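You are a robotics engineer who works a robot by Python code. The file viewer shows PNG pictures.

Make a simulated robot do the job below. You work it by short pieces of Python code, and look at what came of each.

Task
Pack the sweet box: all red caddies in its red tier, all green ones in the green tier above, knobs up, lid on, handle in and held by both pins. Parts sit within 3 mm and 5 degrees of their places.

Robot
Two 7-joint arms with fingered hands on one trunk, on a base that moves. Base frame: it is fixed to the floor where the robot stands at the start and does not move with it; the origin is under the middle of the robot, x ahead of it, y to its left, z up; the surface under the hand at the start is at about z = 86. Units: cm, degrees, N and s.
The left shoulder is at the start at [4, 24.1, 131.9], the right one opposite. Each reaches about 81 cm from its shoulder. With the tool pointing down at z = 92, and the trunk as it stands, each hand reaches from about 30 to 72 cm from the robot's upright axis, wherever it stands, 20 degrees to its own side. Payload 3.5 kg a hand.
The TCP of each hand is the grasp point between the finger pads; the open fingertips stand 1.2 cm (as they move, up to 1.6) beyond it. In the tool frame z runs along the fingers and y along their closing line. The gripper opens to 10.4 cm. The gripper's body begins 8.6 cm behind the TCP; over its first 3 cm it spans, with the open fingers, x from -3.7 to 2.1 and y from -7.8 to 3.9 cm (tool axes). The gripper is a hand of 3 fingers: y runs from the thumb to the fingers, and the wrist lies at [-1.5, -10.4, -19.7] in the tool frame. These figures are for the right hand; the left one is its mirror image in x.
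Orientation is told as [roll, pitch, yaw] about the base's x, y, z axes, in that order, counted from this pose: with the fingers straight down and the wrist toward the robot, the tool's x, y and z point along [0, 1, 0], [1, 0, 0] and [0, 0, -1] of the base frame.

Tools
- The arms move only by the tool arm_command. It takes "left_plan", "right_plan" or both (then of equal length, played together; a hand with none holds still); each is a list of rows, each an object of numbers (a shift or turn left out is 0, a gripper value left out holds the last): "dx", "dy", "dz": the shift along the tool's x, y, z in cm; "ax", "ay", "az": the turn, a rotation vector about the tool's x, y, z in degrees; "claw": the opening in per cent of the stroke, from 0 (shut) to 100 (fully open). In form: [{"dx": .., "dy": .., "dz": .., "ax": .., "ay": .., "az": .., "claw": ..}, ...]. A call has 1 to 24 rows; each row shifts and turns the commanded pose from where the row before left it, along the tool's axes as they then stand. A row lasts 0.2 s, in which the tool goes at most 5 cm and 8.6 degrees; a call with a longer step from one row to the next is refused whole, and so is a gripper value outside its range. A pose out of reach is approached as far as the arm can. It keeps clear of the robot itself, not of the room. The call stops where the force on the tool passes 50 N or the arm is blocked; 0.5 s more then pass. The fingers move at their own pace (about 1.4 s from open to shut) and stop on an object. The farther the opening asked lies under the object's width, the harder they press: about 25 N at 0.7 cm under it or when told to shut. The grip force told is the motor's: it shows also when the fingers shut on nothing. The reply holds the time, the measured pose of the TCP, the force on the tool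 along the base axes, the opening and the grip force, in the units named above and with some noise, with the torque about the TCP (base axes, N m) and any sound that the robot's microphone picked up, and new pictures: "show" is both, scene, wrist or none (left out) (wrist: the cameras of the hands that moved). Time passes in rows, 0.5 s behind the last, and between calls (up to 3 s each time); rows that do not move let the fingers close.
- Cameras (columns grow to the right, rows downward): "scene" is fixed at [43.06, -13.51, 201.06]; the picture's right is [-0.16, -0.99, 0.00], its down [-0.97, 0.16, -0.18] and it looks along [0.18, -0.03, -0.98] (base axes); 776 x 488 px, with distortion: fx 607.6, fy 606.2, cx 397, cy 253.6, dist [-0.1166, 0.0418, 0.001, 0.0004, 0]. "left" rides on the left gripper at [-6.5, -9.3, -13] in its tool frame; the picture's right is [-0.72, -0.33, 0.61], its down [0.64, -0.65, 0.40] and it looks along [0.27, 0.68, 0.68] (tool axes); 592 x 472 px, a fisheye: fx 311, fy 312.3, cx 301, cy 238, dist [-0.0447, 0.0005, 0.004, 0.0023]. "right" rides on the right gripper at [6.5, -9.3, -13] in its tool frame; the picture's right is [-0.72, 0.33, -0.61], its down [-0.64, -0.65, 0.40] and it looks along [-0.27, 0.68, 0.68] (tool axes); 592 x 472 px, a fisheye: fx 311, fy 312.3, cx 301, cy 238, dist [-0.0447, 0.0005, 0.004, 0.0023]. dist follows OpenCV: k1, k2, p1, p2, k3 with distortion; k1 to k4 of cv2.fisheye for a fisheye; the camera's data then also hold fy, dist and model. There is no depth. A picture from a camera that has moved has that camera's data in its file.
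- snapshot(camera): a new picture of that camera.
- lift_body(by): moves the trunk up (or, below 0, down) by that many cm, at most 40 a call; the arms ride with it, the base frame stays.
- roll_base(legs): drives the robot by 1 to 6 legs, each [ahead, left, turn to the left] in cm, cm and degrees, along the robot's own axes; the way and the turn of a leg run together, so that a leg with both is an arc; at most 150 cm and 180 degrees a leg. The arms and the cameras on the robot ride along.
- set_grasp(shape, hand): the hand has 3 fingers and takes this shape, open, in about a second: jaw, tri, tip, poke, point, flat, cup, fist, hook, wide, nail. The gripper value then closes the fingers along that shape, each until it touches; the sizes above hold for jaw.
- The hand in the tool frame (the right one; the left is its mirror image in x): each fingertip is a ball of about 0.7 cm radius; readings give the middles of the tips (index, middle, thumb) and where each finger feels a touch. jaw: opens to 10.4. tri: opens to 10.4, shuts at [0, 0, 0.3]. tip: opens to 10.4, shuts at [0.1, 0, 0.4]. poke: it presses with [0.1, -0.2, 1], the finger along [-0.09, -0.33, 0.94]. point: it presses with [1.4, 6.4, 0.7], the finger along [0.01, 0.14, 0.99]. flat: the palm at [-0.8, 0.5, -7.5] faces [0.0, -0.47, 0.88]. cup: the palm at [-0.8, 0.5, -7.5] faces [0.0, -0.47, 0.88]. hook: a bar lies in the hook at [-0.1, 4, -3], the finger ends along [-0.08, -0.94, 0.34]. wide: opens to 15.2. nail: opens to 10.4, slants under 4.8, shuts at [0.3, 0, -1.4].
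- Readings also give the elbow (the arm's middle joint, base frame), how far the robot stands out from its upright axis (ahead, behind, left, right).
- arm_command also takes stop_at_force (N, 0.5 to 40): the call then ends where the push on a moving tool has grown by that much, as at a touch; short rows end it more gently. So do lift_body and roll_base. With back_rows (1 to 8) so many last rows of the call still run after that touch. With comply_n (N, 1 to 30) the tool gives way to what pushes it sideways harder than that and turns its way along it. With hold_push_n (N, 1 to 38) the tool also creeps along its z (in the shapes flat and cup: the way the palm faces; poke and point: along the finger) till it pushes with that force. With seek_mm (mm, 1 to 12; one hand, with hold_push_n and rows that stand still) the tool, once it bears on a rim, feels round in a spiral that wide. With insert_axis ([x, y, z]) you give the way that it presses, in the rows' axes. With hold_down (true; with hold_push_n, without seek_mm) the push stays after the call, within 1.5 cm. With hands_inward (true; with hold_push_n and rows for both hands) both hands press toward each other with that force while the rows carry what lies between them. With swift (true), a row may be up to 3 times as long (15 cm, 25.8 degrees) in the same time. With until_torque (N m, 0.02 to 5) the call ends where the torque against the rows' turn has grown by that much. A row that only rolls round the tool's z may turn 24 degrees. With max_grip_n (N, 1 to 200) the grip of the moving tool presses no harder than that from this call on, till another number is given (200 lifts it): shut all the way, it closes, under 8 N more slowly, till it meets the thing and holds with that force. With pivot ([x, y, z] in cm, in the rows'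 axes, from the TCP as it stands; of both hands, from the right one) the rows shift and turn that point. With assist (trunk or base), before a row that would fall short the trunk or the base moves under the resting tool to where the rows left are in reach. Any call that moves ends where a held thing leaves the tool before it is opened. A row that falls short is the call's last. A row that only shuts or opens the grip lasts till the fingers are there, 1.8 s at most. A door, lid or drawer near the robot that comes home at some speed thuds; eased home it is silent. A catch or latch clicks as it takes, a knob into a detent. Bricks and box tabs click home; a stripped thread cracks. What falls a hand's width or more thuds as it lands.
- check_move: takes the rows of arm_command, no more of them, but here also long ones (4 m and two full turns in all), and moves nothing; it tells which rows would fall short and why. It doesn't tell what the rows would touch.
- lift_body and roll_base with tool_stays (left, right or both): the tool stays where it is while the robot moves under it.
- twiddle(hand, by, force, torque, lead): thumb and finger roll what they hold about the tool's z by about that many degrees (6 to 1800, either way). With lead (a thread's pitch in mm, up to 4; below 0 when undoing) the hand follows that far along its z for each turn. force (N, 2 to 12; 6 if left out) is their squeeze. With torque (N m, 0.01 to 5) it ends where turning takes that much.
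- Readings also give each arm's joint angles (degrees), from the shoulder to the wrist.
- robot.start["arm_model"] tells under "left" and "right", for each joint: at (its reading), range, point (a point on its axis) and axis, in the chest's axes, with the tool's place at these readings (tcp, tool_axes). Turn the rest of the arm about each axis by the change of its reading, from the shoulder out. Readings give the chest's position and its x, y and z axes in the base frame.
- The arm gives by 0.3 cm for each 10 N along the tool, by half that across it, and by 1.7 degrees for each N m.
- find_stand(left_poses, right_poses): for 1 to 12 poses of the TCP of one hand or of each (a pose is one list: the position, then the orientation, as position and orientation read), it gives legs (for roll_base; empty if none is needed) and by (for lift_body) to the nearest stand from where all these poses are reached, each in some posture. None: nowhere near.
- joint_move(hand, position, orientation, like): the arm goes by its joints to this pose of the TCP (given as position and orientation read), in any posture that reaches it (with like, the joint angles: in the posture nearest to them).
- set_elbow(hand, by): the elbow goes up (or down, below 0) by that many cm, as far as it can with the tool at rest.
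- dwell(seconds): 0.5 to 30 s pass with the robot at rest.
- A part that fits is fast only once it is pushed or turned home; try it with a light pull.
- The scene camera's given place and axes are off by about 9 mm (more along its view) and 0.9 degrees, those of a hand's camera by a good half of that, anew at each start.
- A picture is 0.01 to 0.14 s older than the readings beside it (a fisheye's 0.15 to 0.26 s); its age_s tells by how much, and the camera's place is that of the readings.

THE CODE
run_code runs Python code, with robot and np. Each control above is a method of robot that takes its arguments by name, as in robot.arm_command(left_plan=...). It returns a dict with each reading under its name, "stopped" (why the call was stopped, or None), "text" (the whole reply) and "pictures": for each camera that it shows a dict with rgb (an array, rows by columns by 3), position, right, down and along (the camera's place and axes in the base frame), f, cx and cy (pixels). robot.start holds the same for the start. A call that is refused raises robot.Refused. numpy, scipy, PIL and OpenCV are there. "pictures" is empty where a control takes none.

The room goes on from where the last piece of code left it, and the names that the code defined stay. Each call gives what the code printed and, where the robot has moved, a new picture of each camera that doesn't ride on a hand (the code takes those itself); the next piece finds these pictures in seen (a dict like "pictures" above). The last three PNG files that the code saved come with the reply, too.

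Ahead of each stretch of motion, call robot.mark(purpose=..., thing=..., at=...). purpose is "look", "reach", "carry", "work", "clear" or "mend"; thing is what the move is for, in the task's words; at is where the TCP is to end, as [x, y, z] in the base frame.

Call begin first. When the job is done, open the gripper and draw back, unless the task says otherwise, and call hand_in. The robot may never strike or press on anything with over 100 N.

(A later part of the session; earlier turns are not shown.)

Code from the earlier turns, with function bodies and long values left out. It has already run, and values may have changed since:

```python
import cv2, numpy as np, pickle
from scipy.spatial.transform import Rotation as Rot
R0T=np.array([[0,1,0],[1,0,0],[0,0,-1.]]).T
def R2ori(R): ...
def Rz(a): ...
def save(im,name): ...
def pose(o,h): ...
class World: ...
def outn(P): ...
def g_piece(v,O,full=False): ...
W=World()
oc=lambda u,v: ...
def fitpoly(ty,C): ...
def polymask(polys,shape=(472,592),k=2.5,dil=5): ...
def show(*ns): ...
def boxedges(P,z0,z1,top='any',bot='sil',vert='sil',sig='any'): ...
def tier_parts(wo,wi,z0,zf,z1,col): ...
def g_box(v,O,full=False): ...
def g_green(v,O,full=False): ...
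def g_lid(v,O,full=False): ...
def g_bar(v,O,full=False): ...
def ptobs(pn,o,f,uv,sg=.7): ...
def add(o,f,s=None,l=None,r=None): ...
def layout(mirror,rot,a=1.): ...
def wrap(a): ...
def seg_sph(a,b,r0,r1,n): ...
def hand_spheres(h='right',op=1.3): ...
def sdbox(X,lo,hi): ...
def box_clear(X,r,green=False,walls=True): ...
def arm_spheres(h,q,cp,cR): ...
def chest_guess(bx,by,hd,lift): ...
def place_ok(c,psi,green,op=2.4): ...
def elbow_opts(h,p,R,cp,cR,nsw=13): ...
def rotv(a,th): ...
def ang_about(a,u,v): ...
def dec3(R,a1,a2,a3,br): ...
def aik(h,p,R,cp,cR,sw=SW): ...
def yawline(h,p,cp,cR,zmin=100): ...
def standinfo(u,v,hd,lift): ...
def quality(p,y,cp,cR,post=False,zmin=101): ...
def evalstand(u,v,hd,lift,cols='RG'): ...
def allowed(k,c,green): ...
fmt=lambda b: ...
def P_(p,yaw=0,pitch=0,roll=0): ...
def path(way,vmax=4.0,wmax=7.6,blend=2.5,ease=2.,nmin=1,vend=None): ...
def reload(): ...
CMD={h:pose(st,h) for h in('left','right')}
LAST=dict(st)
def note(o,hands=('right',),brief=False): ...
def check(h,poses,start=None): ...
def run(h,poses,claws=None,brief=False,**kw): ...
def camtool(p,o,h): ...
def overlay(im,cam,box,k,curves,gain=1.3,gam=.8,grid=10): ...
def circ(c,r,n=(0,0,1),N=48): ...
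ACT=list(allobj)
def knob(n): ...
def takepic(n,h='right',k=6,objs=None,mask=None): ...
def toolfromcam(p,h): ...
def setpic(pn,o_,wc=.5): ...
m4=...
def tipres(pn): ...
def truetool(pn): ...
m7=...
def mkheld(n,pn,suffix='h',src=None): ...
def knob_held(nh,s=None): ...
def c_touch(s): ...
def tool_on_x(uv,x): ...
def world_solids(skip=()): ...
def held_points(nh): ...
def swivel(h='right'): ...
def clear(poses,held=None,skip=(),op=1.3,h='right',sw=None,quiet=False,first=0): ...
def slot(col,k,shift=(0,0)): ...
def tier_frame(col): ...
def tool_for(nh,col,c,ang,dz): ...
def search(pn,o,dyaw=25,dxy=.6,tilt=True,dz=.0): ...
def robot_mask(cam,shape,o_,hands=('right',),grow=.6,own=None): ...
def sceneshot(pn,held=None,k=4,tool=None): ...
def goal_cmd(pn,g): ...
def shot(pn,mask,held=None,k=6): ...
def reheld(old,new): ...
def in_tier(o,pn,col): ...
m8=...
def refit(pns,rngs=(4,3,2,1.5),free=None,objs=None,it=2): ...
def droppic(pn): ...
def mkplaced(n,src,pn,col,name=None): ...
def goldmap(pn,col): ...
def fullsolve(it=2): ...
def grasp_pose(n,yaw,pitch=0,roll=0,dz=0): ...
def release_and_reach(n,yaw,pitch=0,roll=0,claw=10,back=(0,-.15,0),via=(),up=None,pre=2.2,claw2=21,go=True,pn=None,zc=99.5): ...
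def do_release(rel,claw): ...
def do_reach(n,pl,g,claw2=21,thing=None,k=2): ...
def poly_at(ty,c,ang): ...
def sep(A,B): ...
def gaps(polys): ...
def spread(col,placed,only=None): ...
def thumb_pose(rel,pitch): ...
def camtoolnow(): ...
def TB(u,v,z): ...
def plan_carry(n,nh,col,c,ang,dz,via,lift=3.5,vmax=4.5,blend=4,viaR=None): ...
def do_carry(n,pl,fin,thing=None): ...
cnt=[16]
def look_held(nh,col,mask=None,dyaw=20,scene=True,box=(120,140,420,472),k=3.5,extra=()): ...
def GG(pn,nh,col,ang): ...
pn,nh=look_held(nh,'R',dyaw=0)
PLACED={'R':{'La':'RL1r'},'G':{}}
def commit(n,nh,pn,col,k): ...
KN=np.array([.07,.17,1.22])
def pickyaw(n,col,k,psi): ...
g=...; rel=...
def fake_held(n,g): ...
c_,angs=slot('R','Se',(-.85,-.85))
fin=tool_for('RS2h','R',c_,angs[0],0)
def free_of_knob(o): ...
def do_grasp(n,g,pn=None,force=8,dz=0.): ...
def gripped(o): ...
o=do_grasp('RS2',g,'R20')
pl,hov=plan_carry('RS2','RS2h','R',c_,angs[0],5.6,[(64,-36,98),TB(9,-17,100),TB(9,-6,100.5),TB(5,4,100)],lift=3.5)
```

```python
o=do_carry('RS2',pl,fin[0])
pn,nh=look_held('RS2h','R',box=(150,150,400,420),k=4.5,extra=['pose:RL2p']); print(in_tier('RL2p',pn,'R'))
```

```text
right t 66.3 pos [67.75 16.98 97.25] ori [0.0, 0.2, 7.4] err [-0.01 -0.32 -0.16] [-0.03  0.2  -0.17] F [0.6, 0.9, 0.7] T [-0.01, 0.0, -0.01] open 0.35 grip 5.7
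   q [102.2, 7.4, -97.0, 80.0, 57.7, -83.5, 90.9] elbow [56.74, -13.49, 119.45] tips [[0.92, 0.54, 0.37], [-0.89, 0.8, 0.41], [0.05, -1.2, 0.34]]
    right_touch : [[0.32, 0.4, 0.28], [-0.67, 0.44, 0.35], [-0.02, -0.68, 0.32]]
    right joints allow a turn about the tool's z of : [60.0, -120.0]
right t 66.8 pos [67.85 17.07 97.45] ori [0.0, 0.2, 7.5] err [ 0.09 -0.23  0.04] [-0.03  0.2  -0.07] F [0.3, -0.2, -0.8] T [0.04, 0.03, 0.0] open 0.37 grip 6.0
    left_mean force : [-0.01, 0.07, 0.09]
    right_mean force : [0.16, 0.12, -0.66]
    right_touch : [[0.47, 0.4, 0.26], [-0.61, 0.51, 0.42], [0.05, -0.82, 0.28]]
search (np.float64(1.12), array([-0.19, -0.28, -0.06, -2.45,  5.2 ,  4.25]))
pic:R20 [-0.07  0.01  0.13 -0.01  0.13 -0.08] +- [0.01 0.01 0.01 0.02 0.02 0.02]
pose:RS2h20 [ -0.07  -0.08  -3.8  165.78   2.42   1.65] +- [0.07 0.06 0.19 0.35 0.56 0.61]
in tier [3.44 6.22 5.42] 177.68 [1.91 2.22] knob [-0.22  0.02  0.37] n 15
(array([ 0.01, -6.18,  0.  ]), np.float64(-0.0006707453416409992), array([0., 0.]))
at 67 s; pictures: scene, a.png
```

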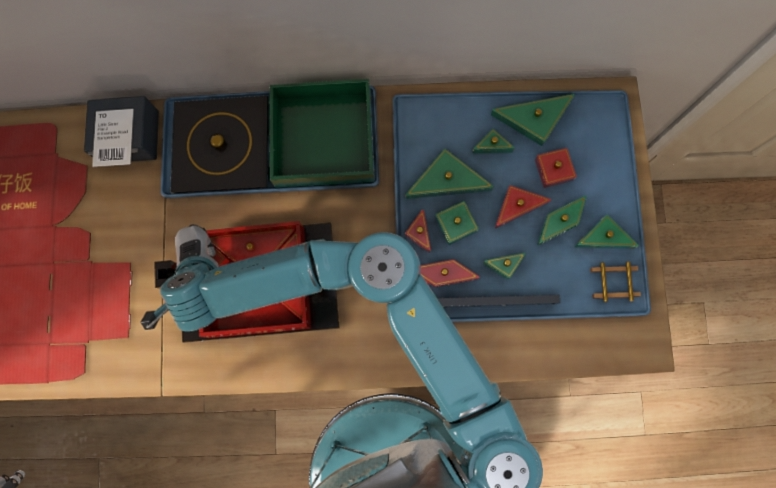

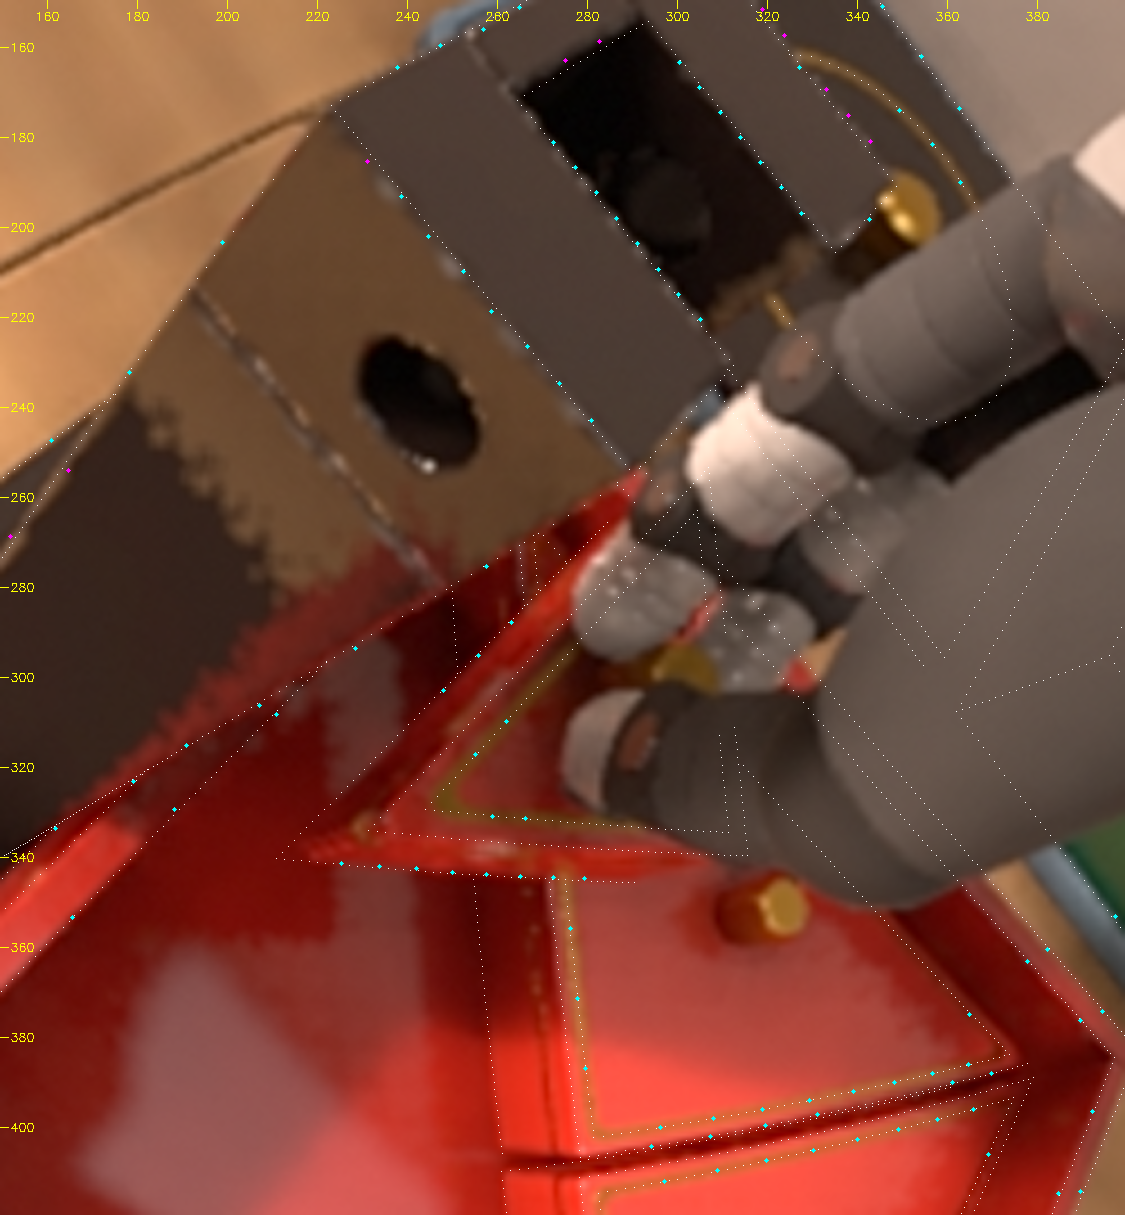

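```python
for k in [k for k in W.obs if k[1] not in W.pic[k[0]]['objs']]: del W.obs[k]
cnt[0]=21
def circum(t):
    t=np.array(t)[:,:2]; A=2*(t[1:]-t[0]); return np.linalg.solve(A,(t[1:]**2).sum(1)-(t[0]**2).sum())
def knob_prior(nh,zb,o_=None):
    c=circum((o_ or LAST)['right_fingertips'])+KOFF; tgt=np.r_[c,zb-.9]
    W.extra.append((lambda s:(knob_held(nh,s)-tgt)/[.07,.07,.1],['pose:'+nh,'piece'])); return tgt
for pn_,o_ in(('R7','RL1h'),('R8','RL1h2'),('R11','RL1h3'),('R16','RL2h'),('R17','RL2h17'),('R18','RL2h18'),('R19','RL2h19')):
    print(knob_held(o_)[:2]-circum(W.pic[pn_]['read']['right_fingertips']))
KOFF=np.array([.07,.07])
print(knob_prior(nh,1.17)); refit([pn],(1.5,1.2),free=['pose:'+nh],objs=[nh]); show('pose:'+nh); print(in_tier(nh,pn,'R'),knob_held(nh),W.resid(pn,nh).round(1))
save(W.draw(pn,(200,250,340,360),9,1.5,.7),'a.png')
```

```text
[0.13 0.  ]
[0.05 0.05]
[0.11 0.06]
[-0.04  0.05]
[-0.05  0.11]
[-0.05  0.07]
[-0.    0.07]
[0.01 0.01 0.27]
pose:RS2h20 [ -0.12  -0.05  -3.67 165.93   1.93   1.43] +- [0.03 0.03 0.07 0.34 0.51 0.49]
(array([3.39, 6.25, 5.55]), np.float64(177.82114083680318), array([1.48, 1.9 ])) [-0.16 -0.03  0.23] [ 0.5 -0.1 -0.   0.3  0.3  0.4 -0.1 -0.4 -0.6  0.4  0.  -0.3 -0.3  0.4  0. ]
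at 67 s; pictures: a.png
```

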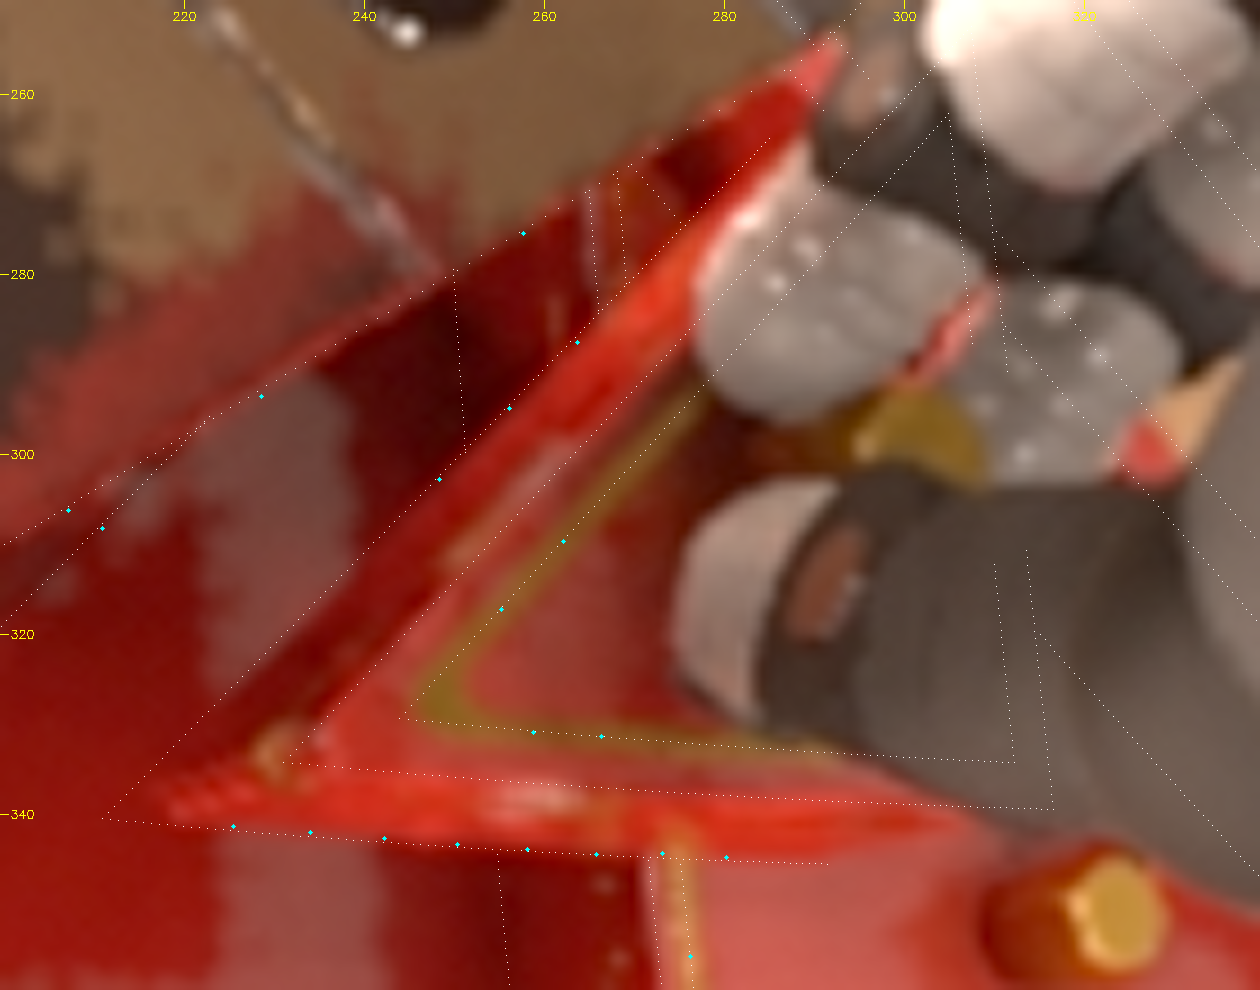

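```python
KOFF=np.array([0,.06])
def insert(pn,nh,col,c,ang,off=(0,0),z0=None,force=2.5,zs=2.95,go=True,op=1.6):
    """from the hover: square up on the way down, pass the neighbours' tops slowly at c+off, end at c by touch"""
    G=GG(pn,nh,col,ang); t,y,tl=in_tier(nh,pn,col); c=np.array(c); c1=c+off; z=t[2]
    gA=G(*c1,max(z-.9,zs)); pl=path([CMD['right'],gA],vmax=.5,wmax=2.5,ease=0)
    zz=max(z-.9,zs); n=int(np.ceil((zz-zs)/.48)); pl+=[G(*c1,v) for v in np.linspace(zz,zs,n+1)[1:]]
    pl+=[G(*c1,v) for v in(2.7,2.48,2.25,1.9,1.45)]+[G(*(c1+(c-c1)*f),v) for f,v in((.4,1.),(.8,.6),(1,.35))]+[G(*c,v) for v in(.2,.1,0,-.1,-.2,-.3,-.4)]
    print('rows',len(pl)); clear([tool_for(nh,col,c,ang,dz) for dz in(4,3,2,1,0)],None,op=op,skip=[o_ for o_ in ACT if o_ in PLACED[col].values()])
    if not go: return pl
    while len(pl)>24: pl.pop(len(pl)-1)
    o=run('right',pl,stop_at_force=force); o=robot.dwell(seconds=.5); note(o,brief=True); return o
def look_held(nh,col,mask=None,dyaw=20,scene=True,box=(150,170,420,440),k=4,extra=(),zb=1.2):
    cnt[0]+=1; pn='R%d'%cnt[0]; new=reheld(nh,nh.split('h')[0]+'h%d'%cnt[0]); shot(pn,m7|m8 if mask is None else mask,new); knob_prior(new,zb)
    refit([pn],(4,2.5),free=['pic:'+pn],objs=ACT)
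    if dyaw: print('search',search(pn,new,dyaw=dyaw,dxy=.3))
    refit([pn],(3,2,1.3),free=['pic:'+pn,'pose:'+new,*extra])
    if scene:
        sn='S%d'%cnt[0]; sceneshot(sn,new,tool=truetool(pn)); refit([sn],(1.5,1.2),free=['pose:'+new],objs=[new])
    show('pic:'+pn,'pose:'+new); t,y,tl=in_tier(new,pn,col); print('in tier',t,round(y,2),tl,'knob',knob_held(new),'n',len(W.obs[(pn,new)]['e']))
    save(W.draw(pn,box,k,1.3,.75),'a.png'); return pn,new
print(c_); o=insert(pn,nh,'R',c_,180)
pn,nh=look_held(nh,'R',dyaw=0,zb=1.17)
```

```text
[3.66 6.66]
rows 22
clear {'tips': (-0.17, 'box3', 4), 'hand': (1.2, 'box8', 1), 'arm': (4.72, 'box11', 4)} swivel 96.0 min joint margin 29
right t 71.4 pos [68.03 17.5  91.9 ] ori [-1.4, -1.4, 9.5] err [ 0.1  -0.29  0.45] [ 0.41  0.23 -0.28] F [-0.4, 0.9, 0.7] T [0.01, 0.05, 0.01] open 0.52 grip 7.7
   q [98.2, 5.2, -101.7, 77.6, 52.9, -78.9, 92.3] elbow [56.62, -12.48, 117.1] tips [[0.92, 0.54, 0.37], [-0.83, 0.91, 0.38], [0.05, -1.2, 0.34]]
    right_touch : [[0.4, 0.39, 0.3], [-0.51, 0.65, 0.38], [-0.08, -0.95, 0.54]]
    right joints allow a turn about the tool's z of : [50.0, -110.0]
    stopped in row 20 (right hand) : the force on the tool changed by as much as was asked; the commanded pose now lies on the row's line, as far along as the tool got
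   STOPPED: stopped in row 20 (right hand): the force on the tool changed by as much as was asked; the commanded pose now lies on the row's line, as far along as the tool got
right t 71.9 pos [68.   17.54 91.92] ori [-1.4, -1.4, 9.4] err [-0.03  0.04  0.02] [ 0.   0.  -0.1] F [-0.2, -2.1, -0.4] T [0.03, 0.05, -0.05] open 0.52 grip 7.9
    left_mean force : [-0.22, -0.08, -0.17]
    right_mean force : [-0.1, -0.6, 0.5]
    right_touch : [[0.47, 0.48, 0.37], [-0.53, 0.69, 0.46], [-0.06, -0.94, 0.46]]
pic:R22 [ 0.   -0.09  0.11 -0.01  0.06 -0.04] +- [0.01 0.02 0.01 0.06 0.05 0.04]
pose:RS2h22 [ -0.1   -0.06  -3.7  168.45   1.97   1.67] +- [0.17 0.16 0.07 1.45 2.7  2.59]
in tier [3.76 6.82 0.04] -177.7 [0.33 0.38] knob [-0.18 -0.    0.27] n 4
at 72 s; pictures: scene, a.png
```

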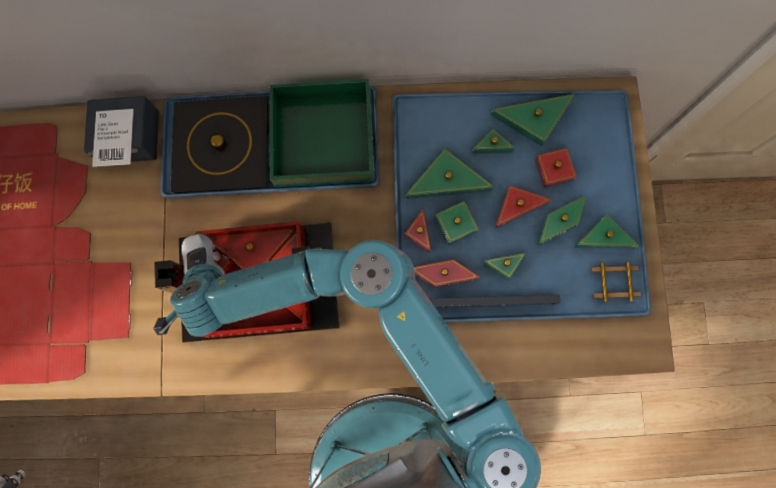

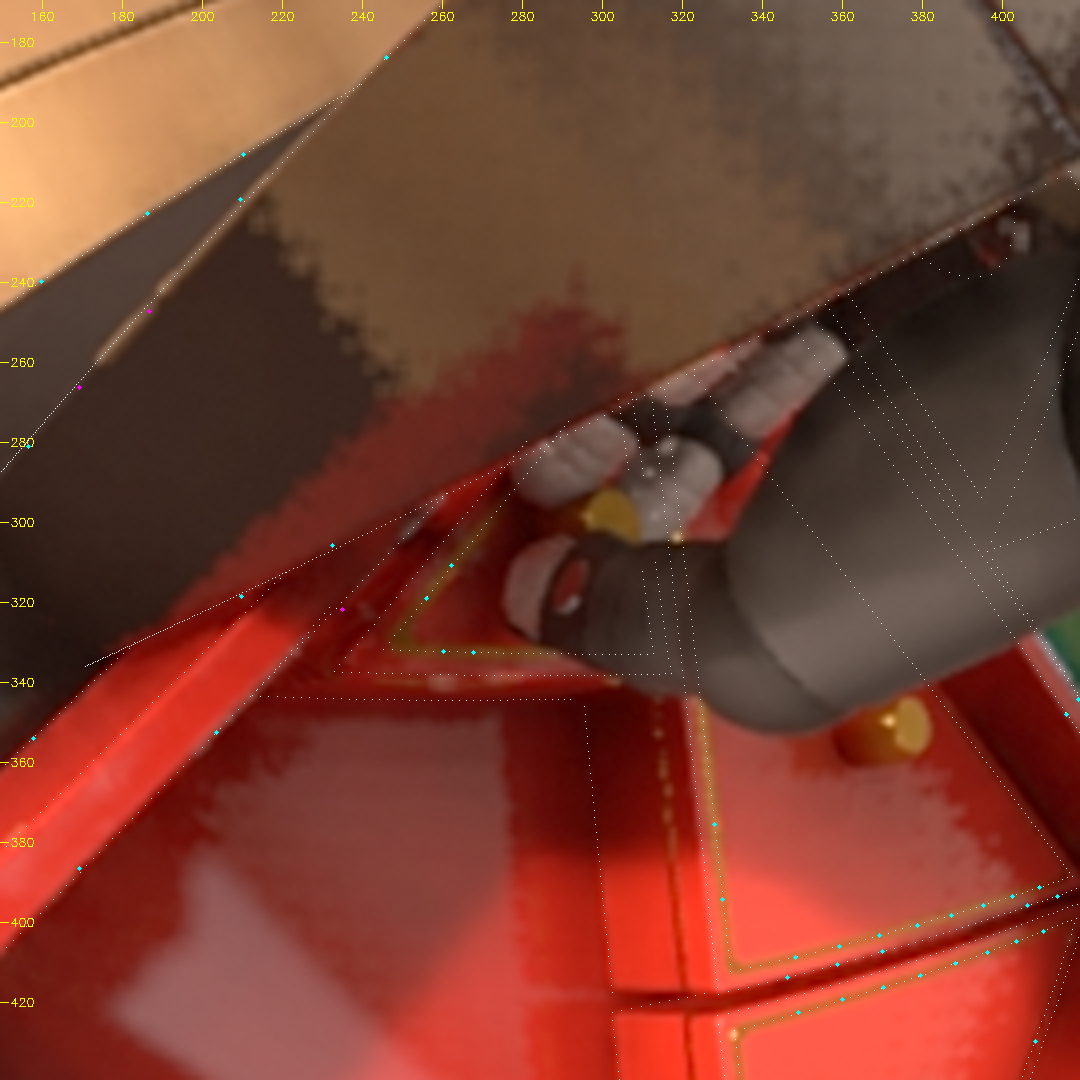

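```python
commit('RS2',nh,pn,'R','Se'); print(pickyaw('RSq','R','Q',30))
yw,aQ=min(pickyaw('RSq','R','Q',30),key=lambda x:abs(x[0]))
rel,pl,g=release_and_reach('RSq',yw,back=(-.08,0,-.1),via=[TB(8,0,100.5),TB(11,-14,100.5)],zc=100)
fake_held('RSq',g); fin=tool_for('RSqh','R',slot('R','Q',(.1,.1))[0],aQ,0); print(fin[0],R2ori(fin[1])); clear([fin],None,op=1.6,skip=PLACED['R'].values())
```

```text
[(np.float64(169.6), -135), (np.float64(79.6), -45), (np.float64(-10.4), 45), (np.float64(-100.4), 135)]
rows 19
clear {'tips': (0.77, 'RSq1', 18), 'hand': (1.66, 'box8', 1), 'arm': (8.37, 'box11', 1)} swivel 98.0 min joint margin 21
check: every row is in reach
[64.09 15.48 91.81] [ 0.    0.   25.63]
clear {'tips': (1.59, 'box3', 0), 'hand': (2.14, 'box3', 0), 'arm': (4.89, 'box11', 0)} swivel 98.0 min joint margin 38
at 72 s; pictures: scene
```

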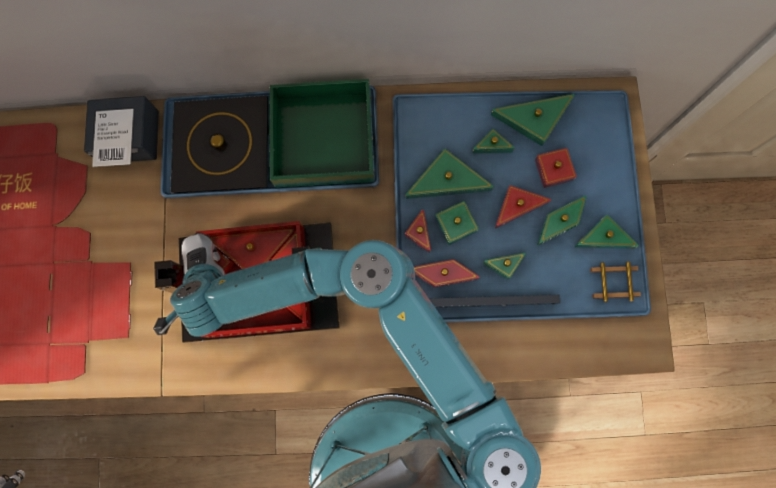

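```python
def pre_look(n,fixed=()):
    cnt[0]+=1; pn='R%d'%cnt[0]; sn='S%d'%cnt[0]
    if fixed:
        sceneshot(sn)
        for f in fixed:
            for k in [k for k in W.obs if k[1]==f]: del W.obs[k]
            refit([sn],(2.5,1.5,1.2),free=['pose:'+f],objs=[f]); col=f[0]; print(f,in_tier(f,sn,col)[:2],len(W.obs[(sn,f)]['e']))
        save(W.draw(sn,(170,205,330,345),7,1.4,.75),'b.png')
    shot(pn,m4); W.sg['pic:'+pn][:]=.2; refit([pn],(4,2.5,1.5),free=['pic:'+pn,'pose:'+n]); show('pic:'+pn,'pose:'+n); return pn
o=do_release(rel,14)
if free_of_knob(o):
    o=do_reach('RSq',pl,g); pn=pre_look('RSq',['RS2p'])
```

```text
right t 72.7 pos [67.94 17.7  92.02] ori [-1.5, -1.5, 9.5] err [-0.1   0.28  0.02] [-0.08 -0.12 -0.  ] F [0.3, -0.7, 0.1] T [-0.02, 0.04, -0.04] open 0.96 grip 0.0
   q [98.2, 5.2, -101.6, 77.7, 52.9, -79.0, 92.4] elbow [56.62, -12.36, 116.92] tips [[0.85, 0.64, 0.26], [-0.75, 1.23, 0.57], [-0.13, -1.55, 0.36]]
    right_touch : [[1.75, 1.78, -0.84], None, None]
    right joints allow a turn about the tool's z of : [50.0, -110.0]
at 73 s; pictures: scene
```

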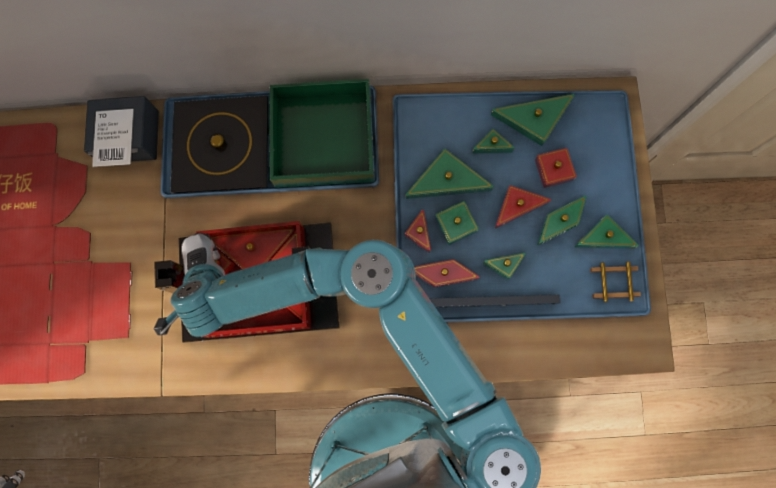

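```python
o=do_reach('RSq',pl,g); pn=pre_look('RSq',['RS2p'])
```

```text
right t 77.1 pos [ 75.75 -49.49  93.04] ori [-0.6, -0.1, -10.3] err [0.07 0.2  0.38] [-0.61  0.01  0.1 ] F [-0.5, 0.5, 0.3] T [-0.02, -0.02, -0.01] open 2.16 grip 0.2
   q [103.5, 99.7, -103.0, 91.5, 69.0, -49.3, 33.0] elbow [37.7, -52.98, 116.81] tips [[0.9, 1.79, 0.43], [-0.9, 1.74, 0.4], [0.02, -1.79, 0.33]]
    right joints allow a turn about the tool's z of : [130.0, -80.0]
RS2p (array([3.63, 6.74, 0.  ]), np.float64(178.98832006175115)) 8
pic:R23 [ 0.19  0.   -0.   -0.02 -0.05  0.07] +- [0.01 0.01 0.01 0.03 0.04 0.02]
pose:RSq [ 75.86 -49.66   0.     4.59   0.     0.  ] +- [0.   0.   0.   0.09 0.   0.  ]
at 77 s; pictures: scene, b.png
```

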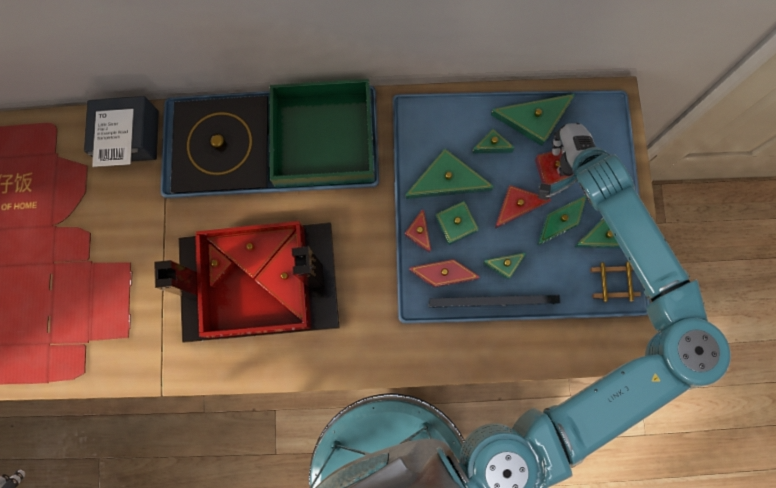

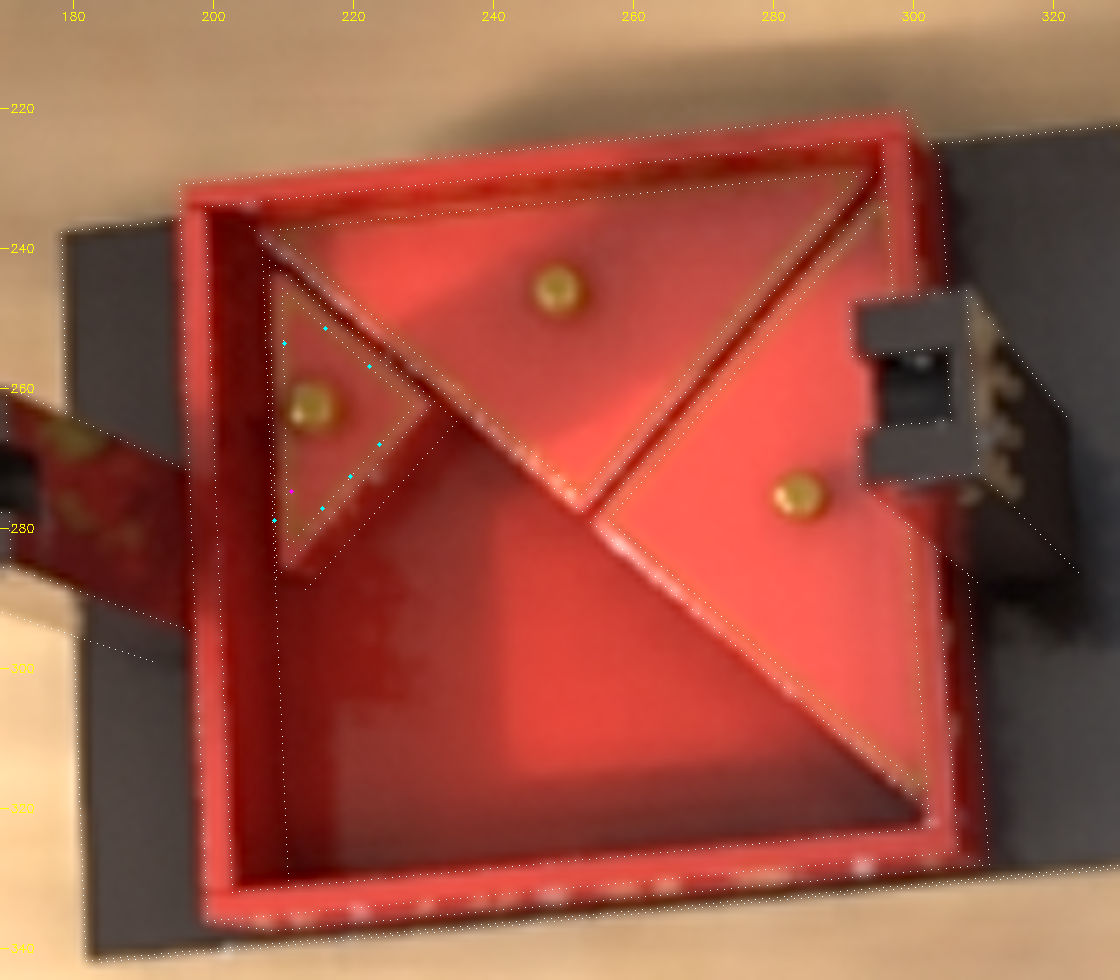

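```python
def resync(pn=None):
    tc,tR=camtoolnow(); pr,Rr=pose(LAST,'right'); tp=(tc+pr)/2; R=Rot.from_matrix([tR,Rr]).mean().as_matrix()
    if pn: tv=truetool(pn)[0]; tp=(2*tp+tv)/3 if np.linalg.norm(tv-tp)<.3 else tp
    print('resync',tp-CMD['right'][0]); CMD['right']=(tp,R)
def do_grasp(n,g,pn=None,force=8,dz=0.):
    resync(pn); p0,R0_=CMD['right']
    R=g[1]; tgt=knob(n)+[0,0,.9+dz]-R@(KN-[0,0,.9]); d=p0[2]-tgt[2]
    pl=[(tgt+[0,0,d*f],R) for f in(.6,.25,.07,0)]
    o=run('right',pl+[pl[-1]]*2,[None]*4+[0,0],max_grip_n=force)
    fake_held(n,(tgt,R)); return o
KN=np.array([.03,.17,1.27])
o=do_grasp('RSq',g,pn)
cQ=slot('R','Q')[0]
pl,hov=plan_carry('RSq','RSqh','R',cQ+[-1.3,-1.1],aQ,4.6,[(75,-42,98),TB(10.5,-15,100),TB(9,-4,100),TB(1,2.5,99)],lift=3.5)
if gripped(o):
    o=do_carry('RSq',pl,fin[0]); pn,nh=look_held('RSqh','R',extra=['pose:RS2p'],zb=1.25); print(in_tier('RS2p',pn,'R'))
```

```text
resync [0.01 0.21 0.42]
right t 79.4 pos [ 75.84 -49.82  90.45] ori [0.1, -0.1, -10.5] err [ 0.15 -0.17 -0.06] [ 0.08 -0.12 -0.1 ] F [0.1, -0.2, 0.1] T [-0.02, -0.01, 0.01] open 0.6 grip 8.1
   q [101.0, 98.6, -106.0, 89.5, 69.4, -43.4, 34.4] elbow [38.58, -52.42, 116.81] tips [[0.89, 0.94, 0.39], [-0.84, 0.82, 0.42], [0.17, -1.16, 0.31]]
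    left_mean force : [0.04, -0.02, -0.17]
    right_mean force : [0.31, 0.02, -0.01]
    right_touch : [[0.59, 0.46, 0.38], [-0.47, 0.48, 0.35], [0.1, -0.63, 0.17]]
    right joints allow a turn about the tool's z of : [130.0, -80.0]
rows 19 hover [62.59 14.43 96.46] [ 0.    0.   25.61]
clear {'tips': (3.62, 'RS2p1', 18), 'hand': (3.1, 'box12', 13), 'held': (1.28, 'box3', 18), 'arm': (9.11, 'box11', 18)} swivel 100.0 min joint margin 24
check: every row is in reach
right t 83.7 pos [62.6  14.42 96.57] ori [0.3, -0.5, 25.5] err [ 0.01 -0.01  0.11] [ 0.49 -0.32 -0.11] F [0.5, 0.5, 0.2] T [-0.01, 0.0, 0.0] open 0.6 grip 8.3
   q [104.4, 17.8, -98.9, 102.0, 55.9, -77.4, 87.3] elbow [58.43, -18.95, 119.8] tips [[1.05, 0.83, 0.47], [-0.84, 0.82, 0.42], [0.02, -1.09, 0.17]]
    right_touch : [[0.59, 0.53, 0.35], [-0.45, 0.5, 0.36], [0.03, -0.54, 0.29]]
    right joints allow a turn about the tool's z of : [110.0, -140.0]
right t 84.2 pos [62.59 14.39 96.57] ori [0.3, -0.5, 25.5] err [ 0.   -0.04  0.11] [ 0.49 -0.32 -0.11] F [-0.4, -0.1, -0.7] T [0.0, 0.02, -0.02] open 0.6 grip 8.0
    left_mean force : [0.13, 0.09, -0.22]
    right_mean force : [-0.23, -0.11, -0.45]
    right_touch : [[0.52, 0.55, 0.32], [-0.48, 0.45, 0.4], [0.08, -0.65, 0.22]]
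search (np.float64(2.79), array([ 0.01, -0.  , -0.03, -1.97,  0.41,  1.39]))
pic:R24 [-0.24 -0.02  0.14  0.04  0.12 -0.12] +- [0.01 0.02 0.01 0.04 0.04 0.03]
pose:RSqh24 [ 0.07  0.07 -3.8  13.32  0.61  1.38] +- [0.04 0.01 0.05 0.26 0.32 0.37]
in tier [-1.43  3.43  4.69] 43.25 [0.2  1.15] knob [0.03 0.16 0.36] n 29
(array([3.62, 6.73, 0.  ]), np.float64(178.78354583507988), array([0., 0.]))
at 84 s; pictures: scene, a.png
```

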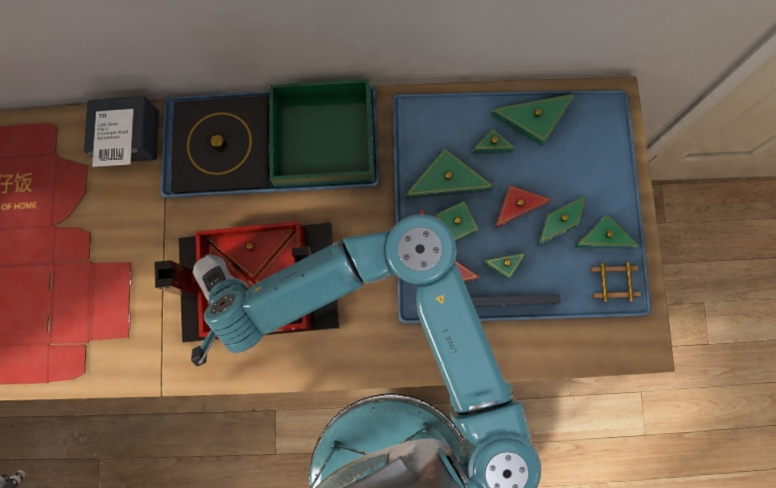

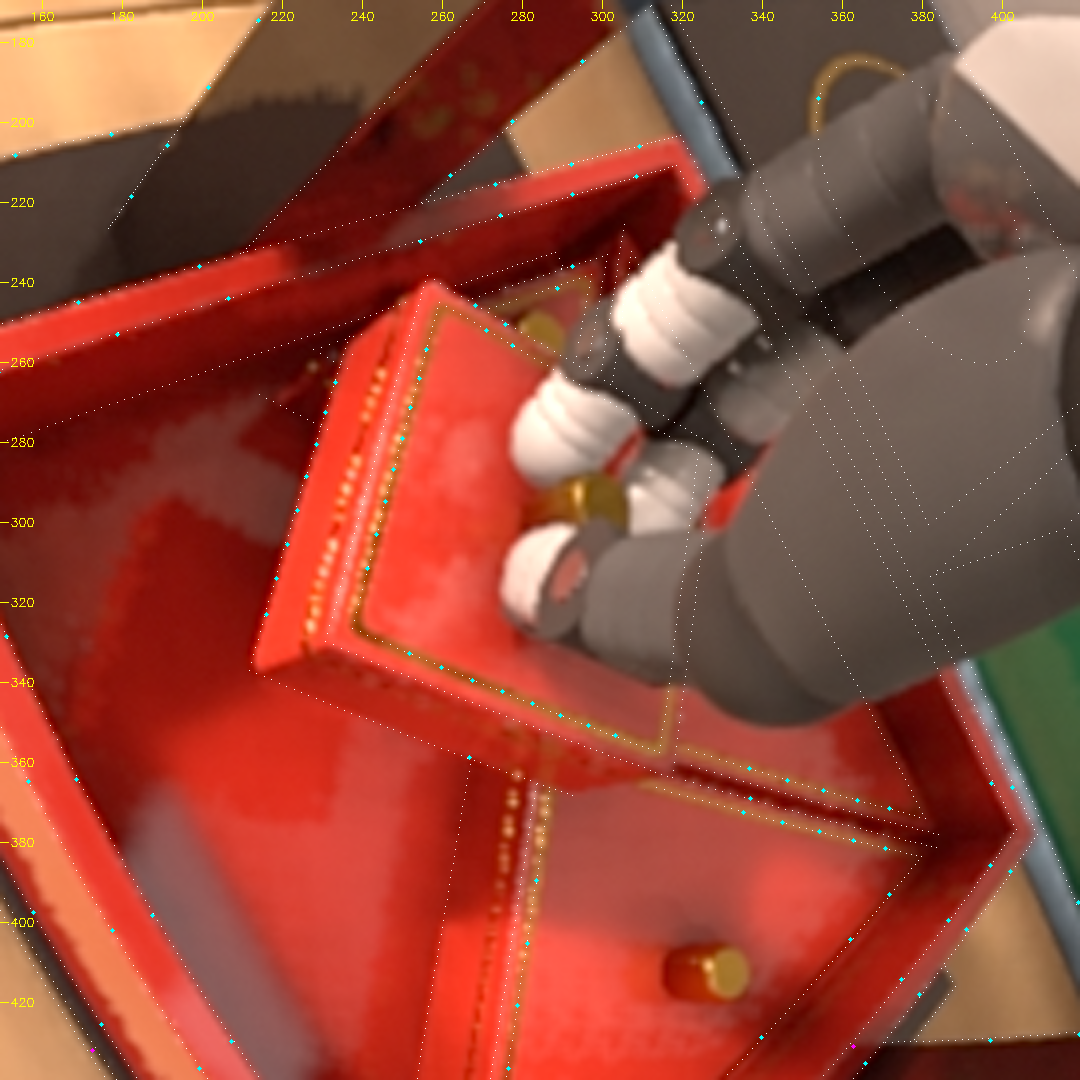

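```python
G=GG(pn,nh,'R',45); c0=cQ+[-1.2,-1.15]; c1=cQ+[.15,.035]
pl=[G(-1.33,3.39,4.25,-.9),G(*c0,3.8)]+[G(*c0,z) for z in(3.3,2.85,2.45,2.,1.5,1.,.55)]+[G(*(c0+(c1-c0)*f),.25) for f in(.15,.35,.55,.72,.86,.95,1)]+[G(*c1,z) for z in(.15,.05,-.05,-.15,-.25,-.35)]
o=run('right',pl,stop_at_force=2.5); o=robot.dwell(seconds=.5); note(o,brief=True)
def moved(old,new):
    W.obj[new]=dict(W.obj[old]); W.par('pose:'+new,W.v['pose:'+old],W.sg['pose:'+old]); ACT[ACT.index(old)]=new
    for col in PLACED:
        for k,v in PLACED[col].items():
            if v==old: PLACED[col][k]=new
moved('RS2p','RS2q'); W.v['pose:RS2q'][:2]+=(tier_frame('R')[1]@[.8,.8,0])[:2]; W.m['pose:RS2q']=W.v['pose:RS2q'].copy()
pn,nh=look_held(nh,'R',dyaw=0,extra=['pose:RS2q'],zb=1.25); print(in_tier('RS2q',pn,'R'),len(W.obs[(pn,'RS2q')]['e']),cQ,slot('R','Se')[0])
```

```text
right t 89.4 pos [64.11 15.38 91.85] ori [-1.0, -1.2, 27.4] err [-0.07 -0.05  0.43] [-0.09 -0.39  0.02] F [-0.5, 0.5, 0.4] T [0.01, 0.01, 0.0] open 0.61 grip 7.4
   q [98.9, 15.7, -102.2, 96.2, 49.7, -72.3, 85.6] elbow [58.06, -17.73, 117.2] tips [[0.93, 0.9, 0.34], [-0.84, 0.82, 0.42], [0.02, -1.09, 0.17]]
    right_touch : [[0.54, 0.62, 0.35], [-0.49, 0.51, 0.33], [0.19, -0.68, 0.4]]
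    right joints allow a turn about the tool's z of : [100.0, -120.0]
    stopped in row 22 (right hand) : the force on the tool changed by as much as was asked; the commanded pose now lies on the row's line, as far along as the tool got
   STOPPED: stopped in row 22 (right hand): the force on the tool changed by as much as was asked; the commanded pose now lies on the row's line, as far along as the tool got
right t 90.0 pos [64.12 15.38 91.85] ori [-1.0, -1.2, 27.4] err [0.01 0.   0.  ] [0. 0. 0.] F [-0.3, -0.3, -0.1] T [-0.01, 0.04, 0.03] open 0.61 grip 8.3
    left_mean force : [0.19, 0.09, -0.33]
    right_mean force : [-0.02, 0.13, 0.73]
    right_touch : [[0.68, 0.54, 0.34], [-0.52, 0.51, 0.29], [0.25, -0.74, 0.42]]
pic:R25 [-0.05 -0.03  0.02  0.    0.09 -0.09] +- [0.01 0.01 0.01 0.04 0.04 0.03]
pose:RSqh25 [ 0.08  0.08 -3.77  9.94  0.76  1.15] +- [0.06 0.06 0.07 0.41 1.06 0.68]
in tier [ 0.11  4.51 -0.06] 41.59 [-0.11 -0.15] knob [0.04 0.15 0.33] n 17
(array([4.49, 7.37, 0.  ]), np.float64(177.1196407789202), array([0., 0.])) 4 [0.   4.51] [4.51 7.51]
at 90 s; pictures: scene, a.png
```

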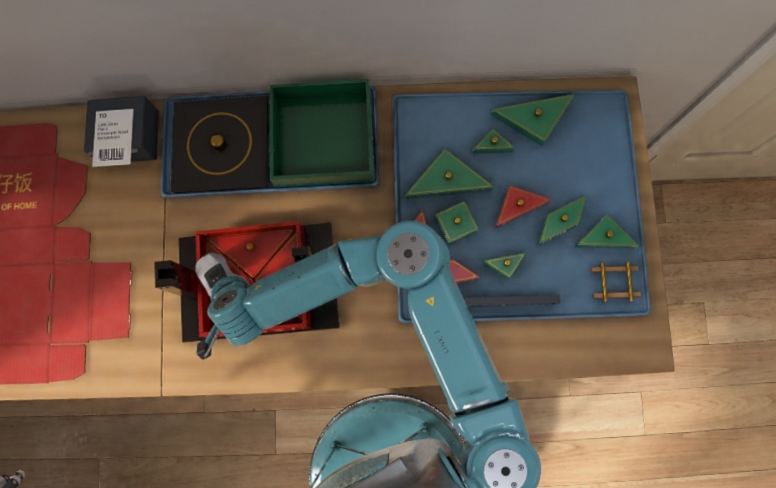

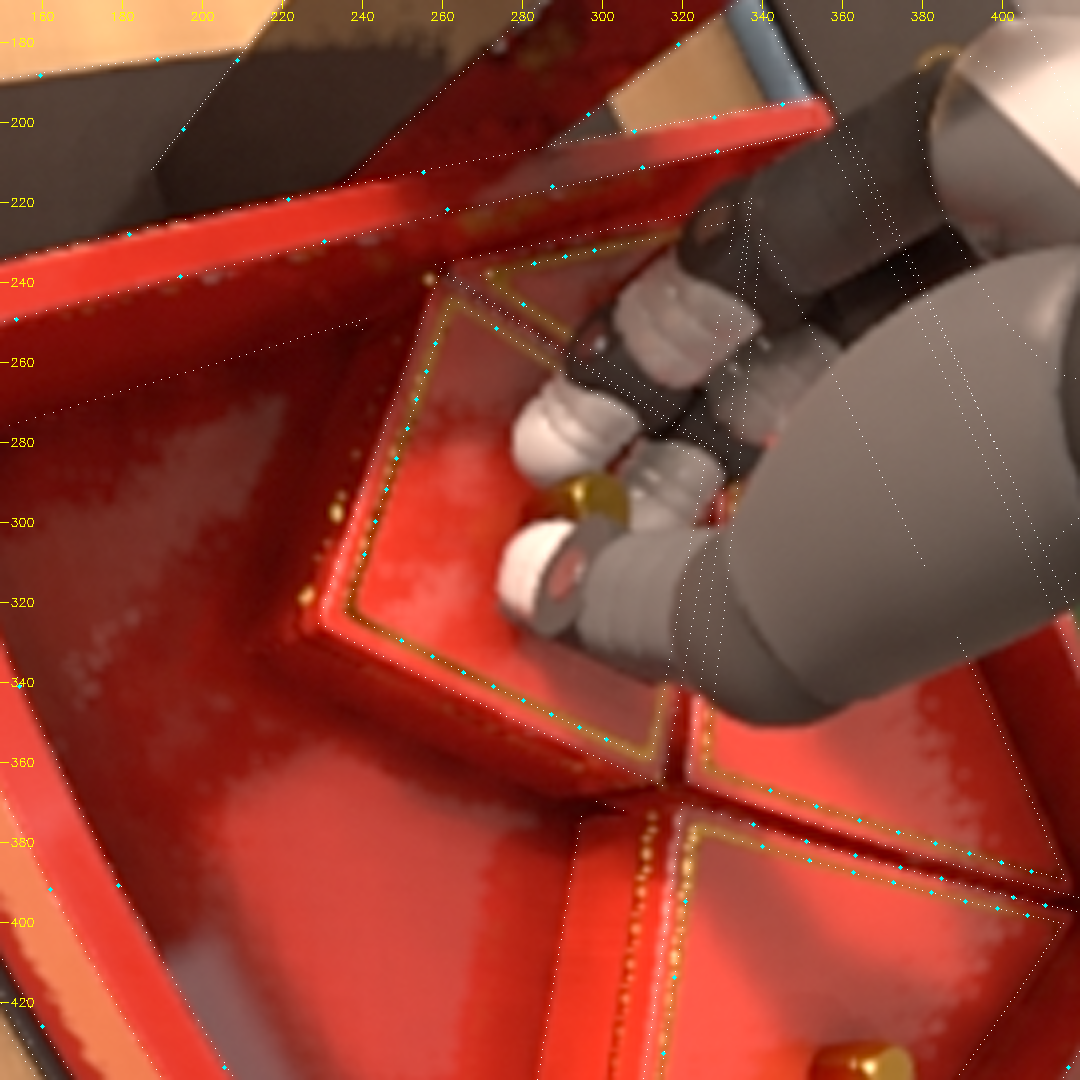

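```python
G=GG(pn,nh,'R',45); c1=cQ+[.17,.04]
pl=[G(.12,4.52,.08,-2.4),G(*c1,.08,-.6),G(*c1,.04,.6),G(*c1,-.04,.6)]
o=run('right',pl,stop_at_force=3); o=robot.dwell(seconds=.5); note(o,brief=True)
moved('RS2q','RS2r')
pn,nh=look_held(nh,'R',dyaw=0,extra=['pose:RS2r'],zb=1.25); print(in_tier('RS2r',pn,'R'),len(W.obs[(pn,'RS2r')]['e']))
```

```text
right t 91.0 pos [64.26 15.44 91.8 ] ori [-0.4, -1.1, 31.3] err [ 0.07  0.04 -0.07] [ 0.35  0.24 -0.1 ] F [0.0, 0.1, 0.5] T [0.03, -0.01, 0.0] open 0.61 grip 8.2
   q [98.7, 17.3, -102.0, 96.6, 50.0, -68.8, 81.6] elbow [58.28, -19.01, 116.84] tips [[0.93, 0.9, 0.34], [-0.84, 0.82, 0.42], [0.02, -1.09, 0.17]]
    right_touch : [[0.6, 0.56, 0.26], [-0.51, 0.49, 0.28], [0.08, -0.6, 0.3]]
    right joints allow a turn about the tool's z of : [100.0, -120.0]
right t 91.5 pos [64.27 15.45 91.81] ori [-0.4, -1.1, 31.3] err [ 0.08  0.05 -0.06] [ 0.35  0.24 -0.1 ] F [-0.1, -0.5, 0.0] T [0.02, 0.05, -0.03] open 0.61 grip 8.0
    left_mean force : [-0.1, 0.49, -0.12]
    right_mean force : [-0.11, -0.22, -0.27]
    right_touch : [[0.64, 0.53, 0.29], [-0.52, 0.51, 0.31], [0.14, -0.61, 0.35]]
pic:R26 [-0.02 -0.1   0.12 -0.05  0.04 -0.14] +- [0.01 0.01 0.01 0.04 0.04 0.02]
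pose:RSqh26 [ 0.07  0.03 -3.76 11.44  0.19  1.08] +- [0.06 0.07 0.07 0.42 1.09 0.7 ]
in tier [ 0.24  4.51 -0.05] 47.11 [-0.17 -0.13] knob [0.02 0.14 0.32] n 17
(array([4.65, 7.52, 0.  ]), np.float64(179.310915602072), array([0., 0.])) 3
at 91 s; pictures: scene, a.png
```

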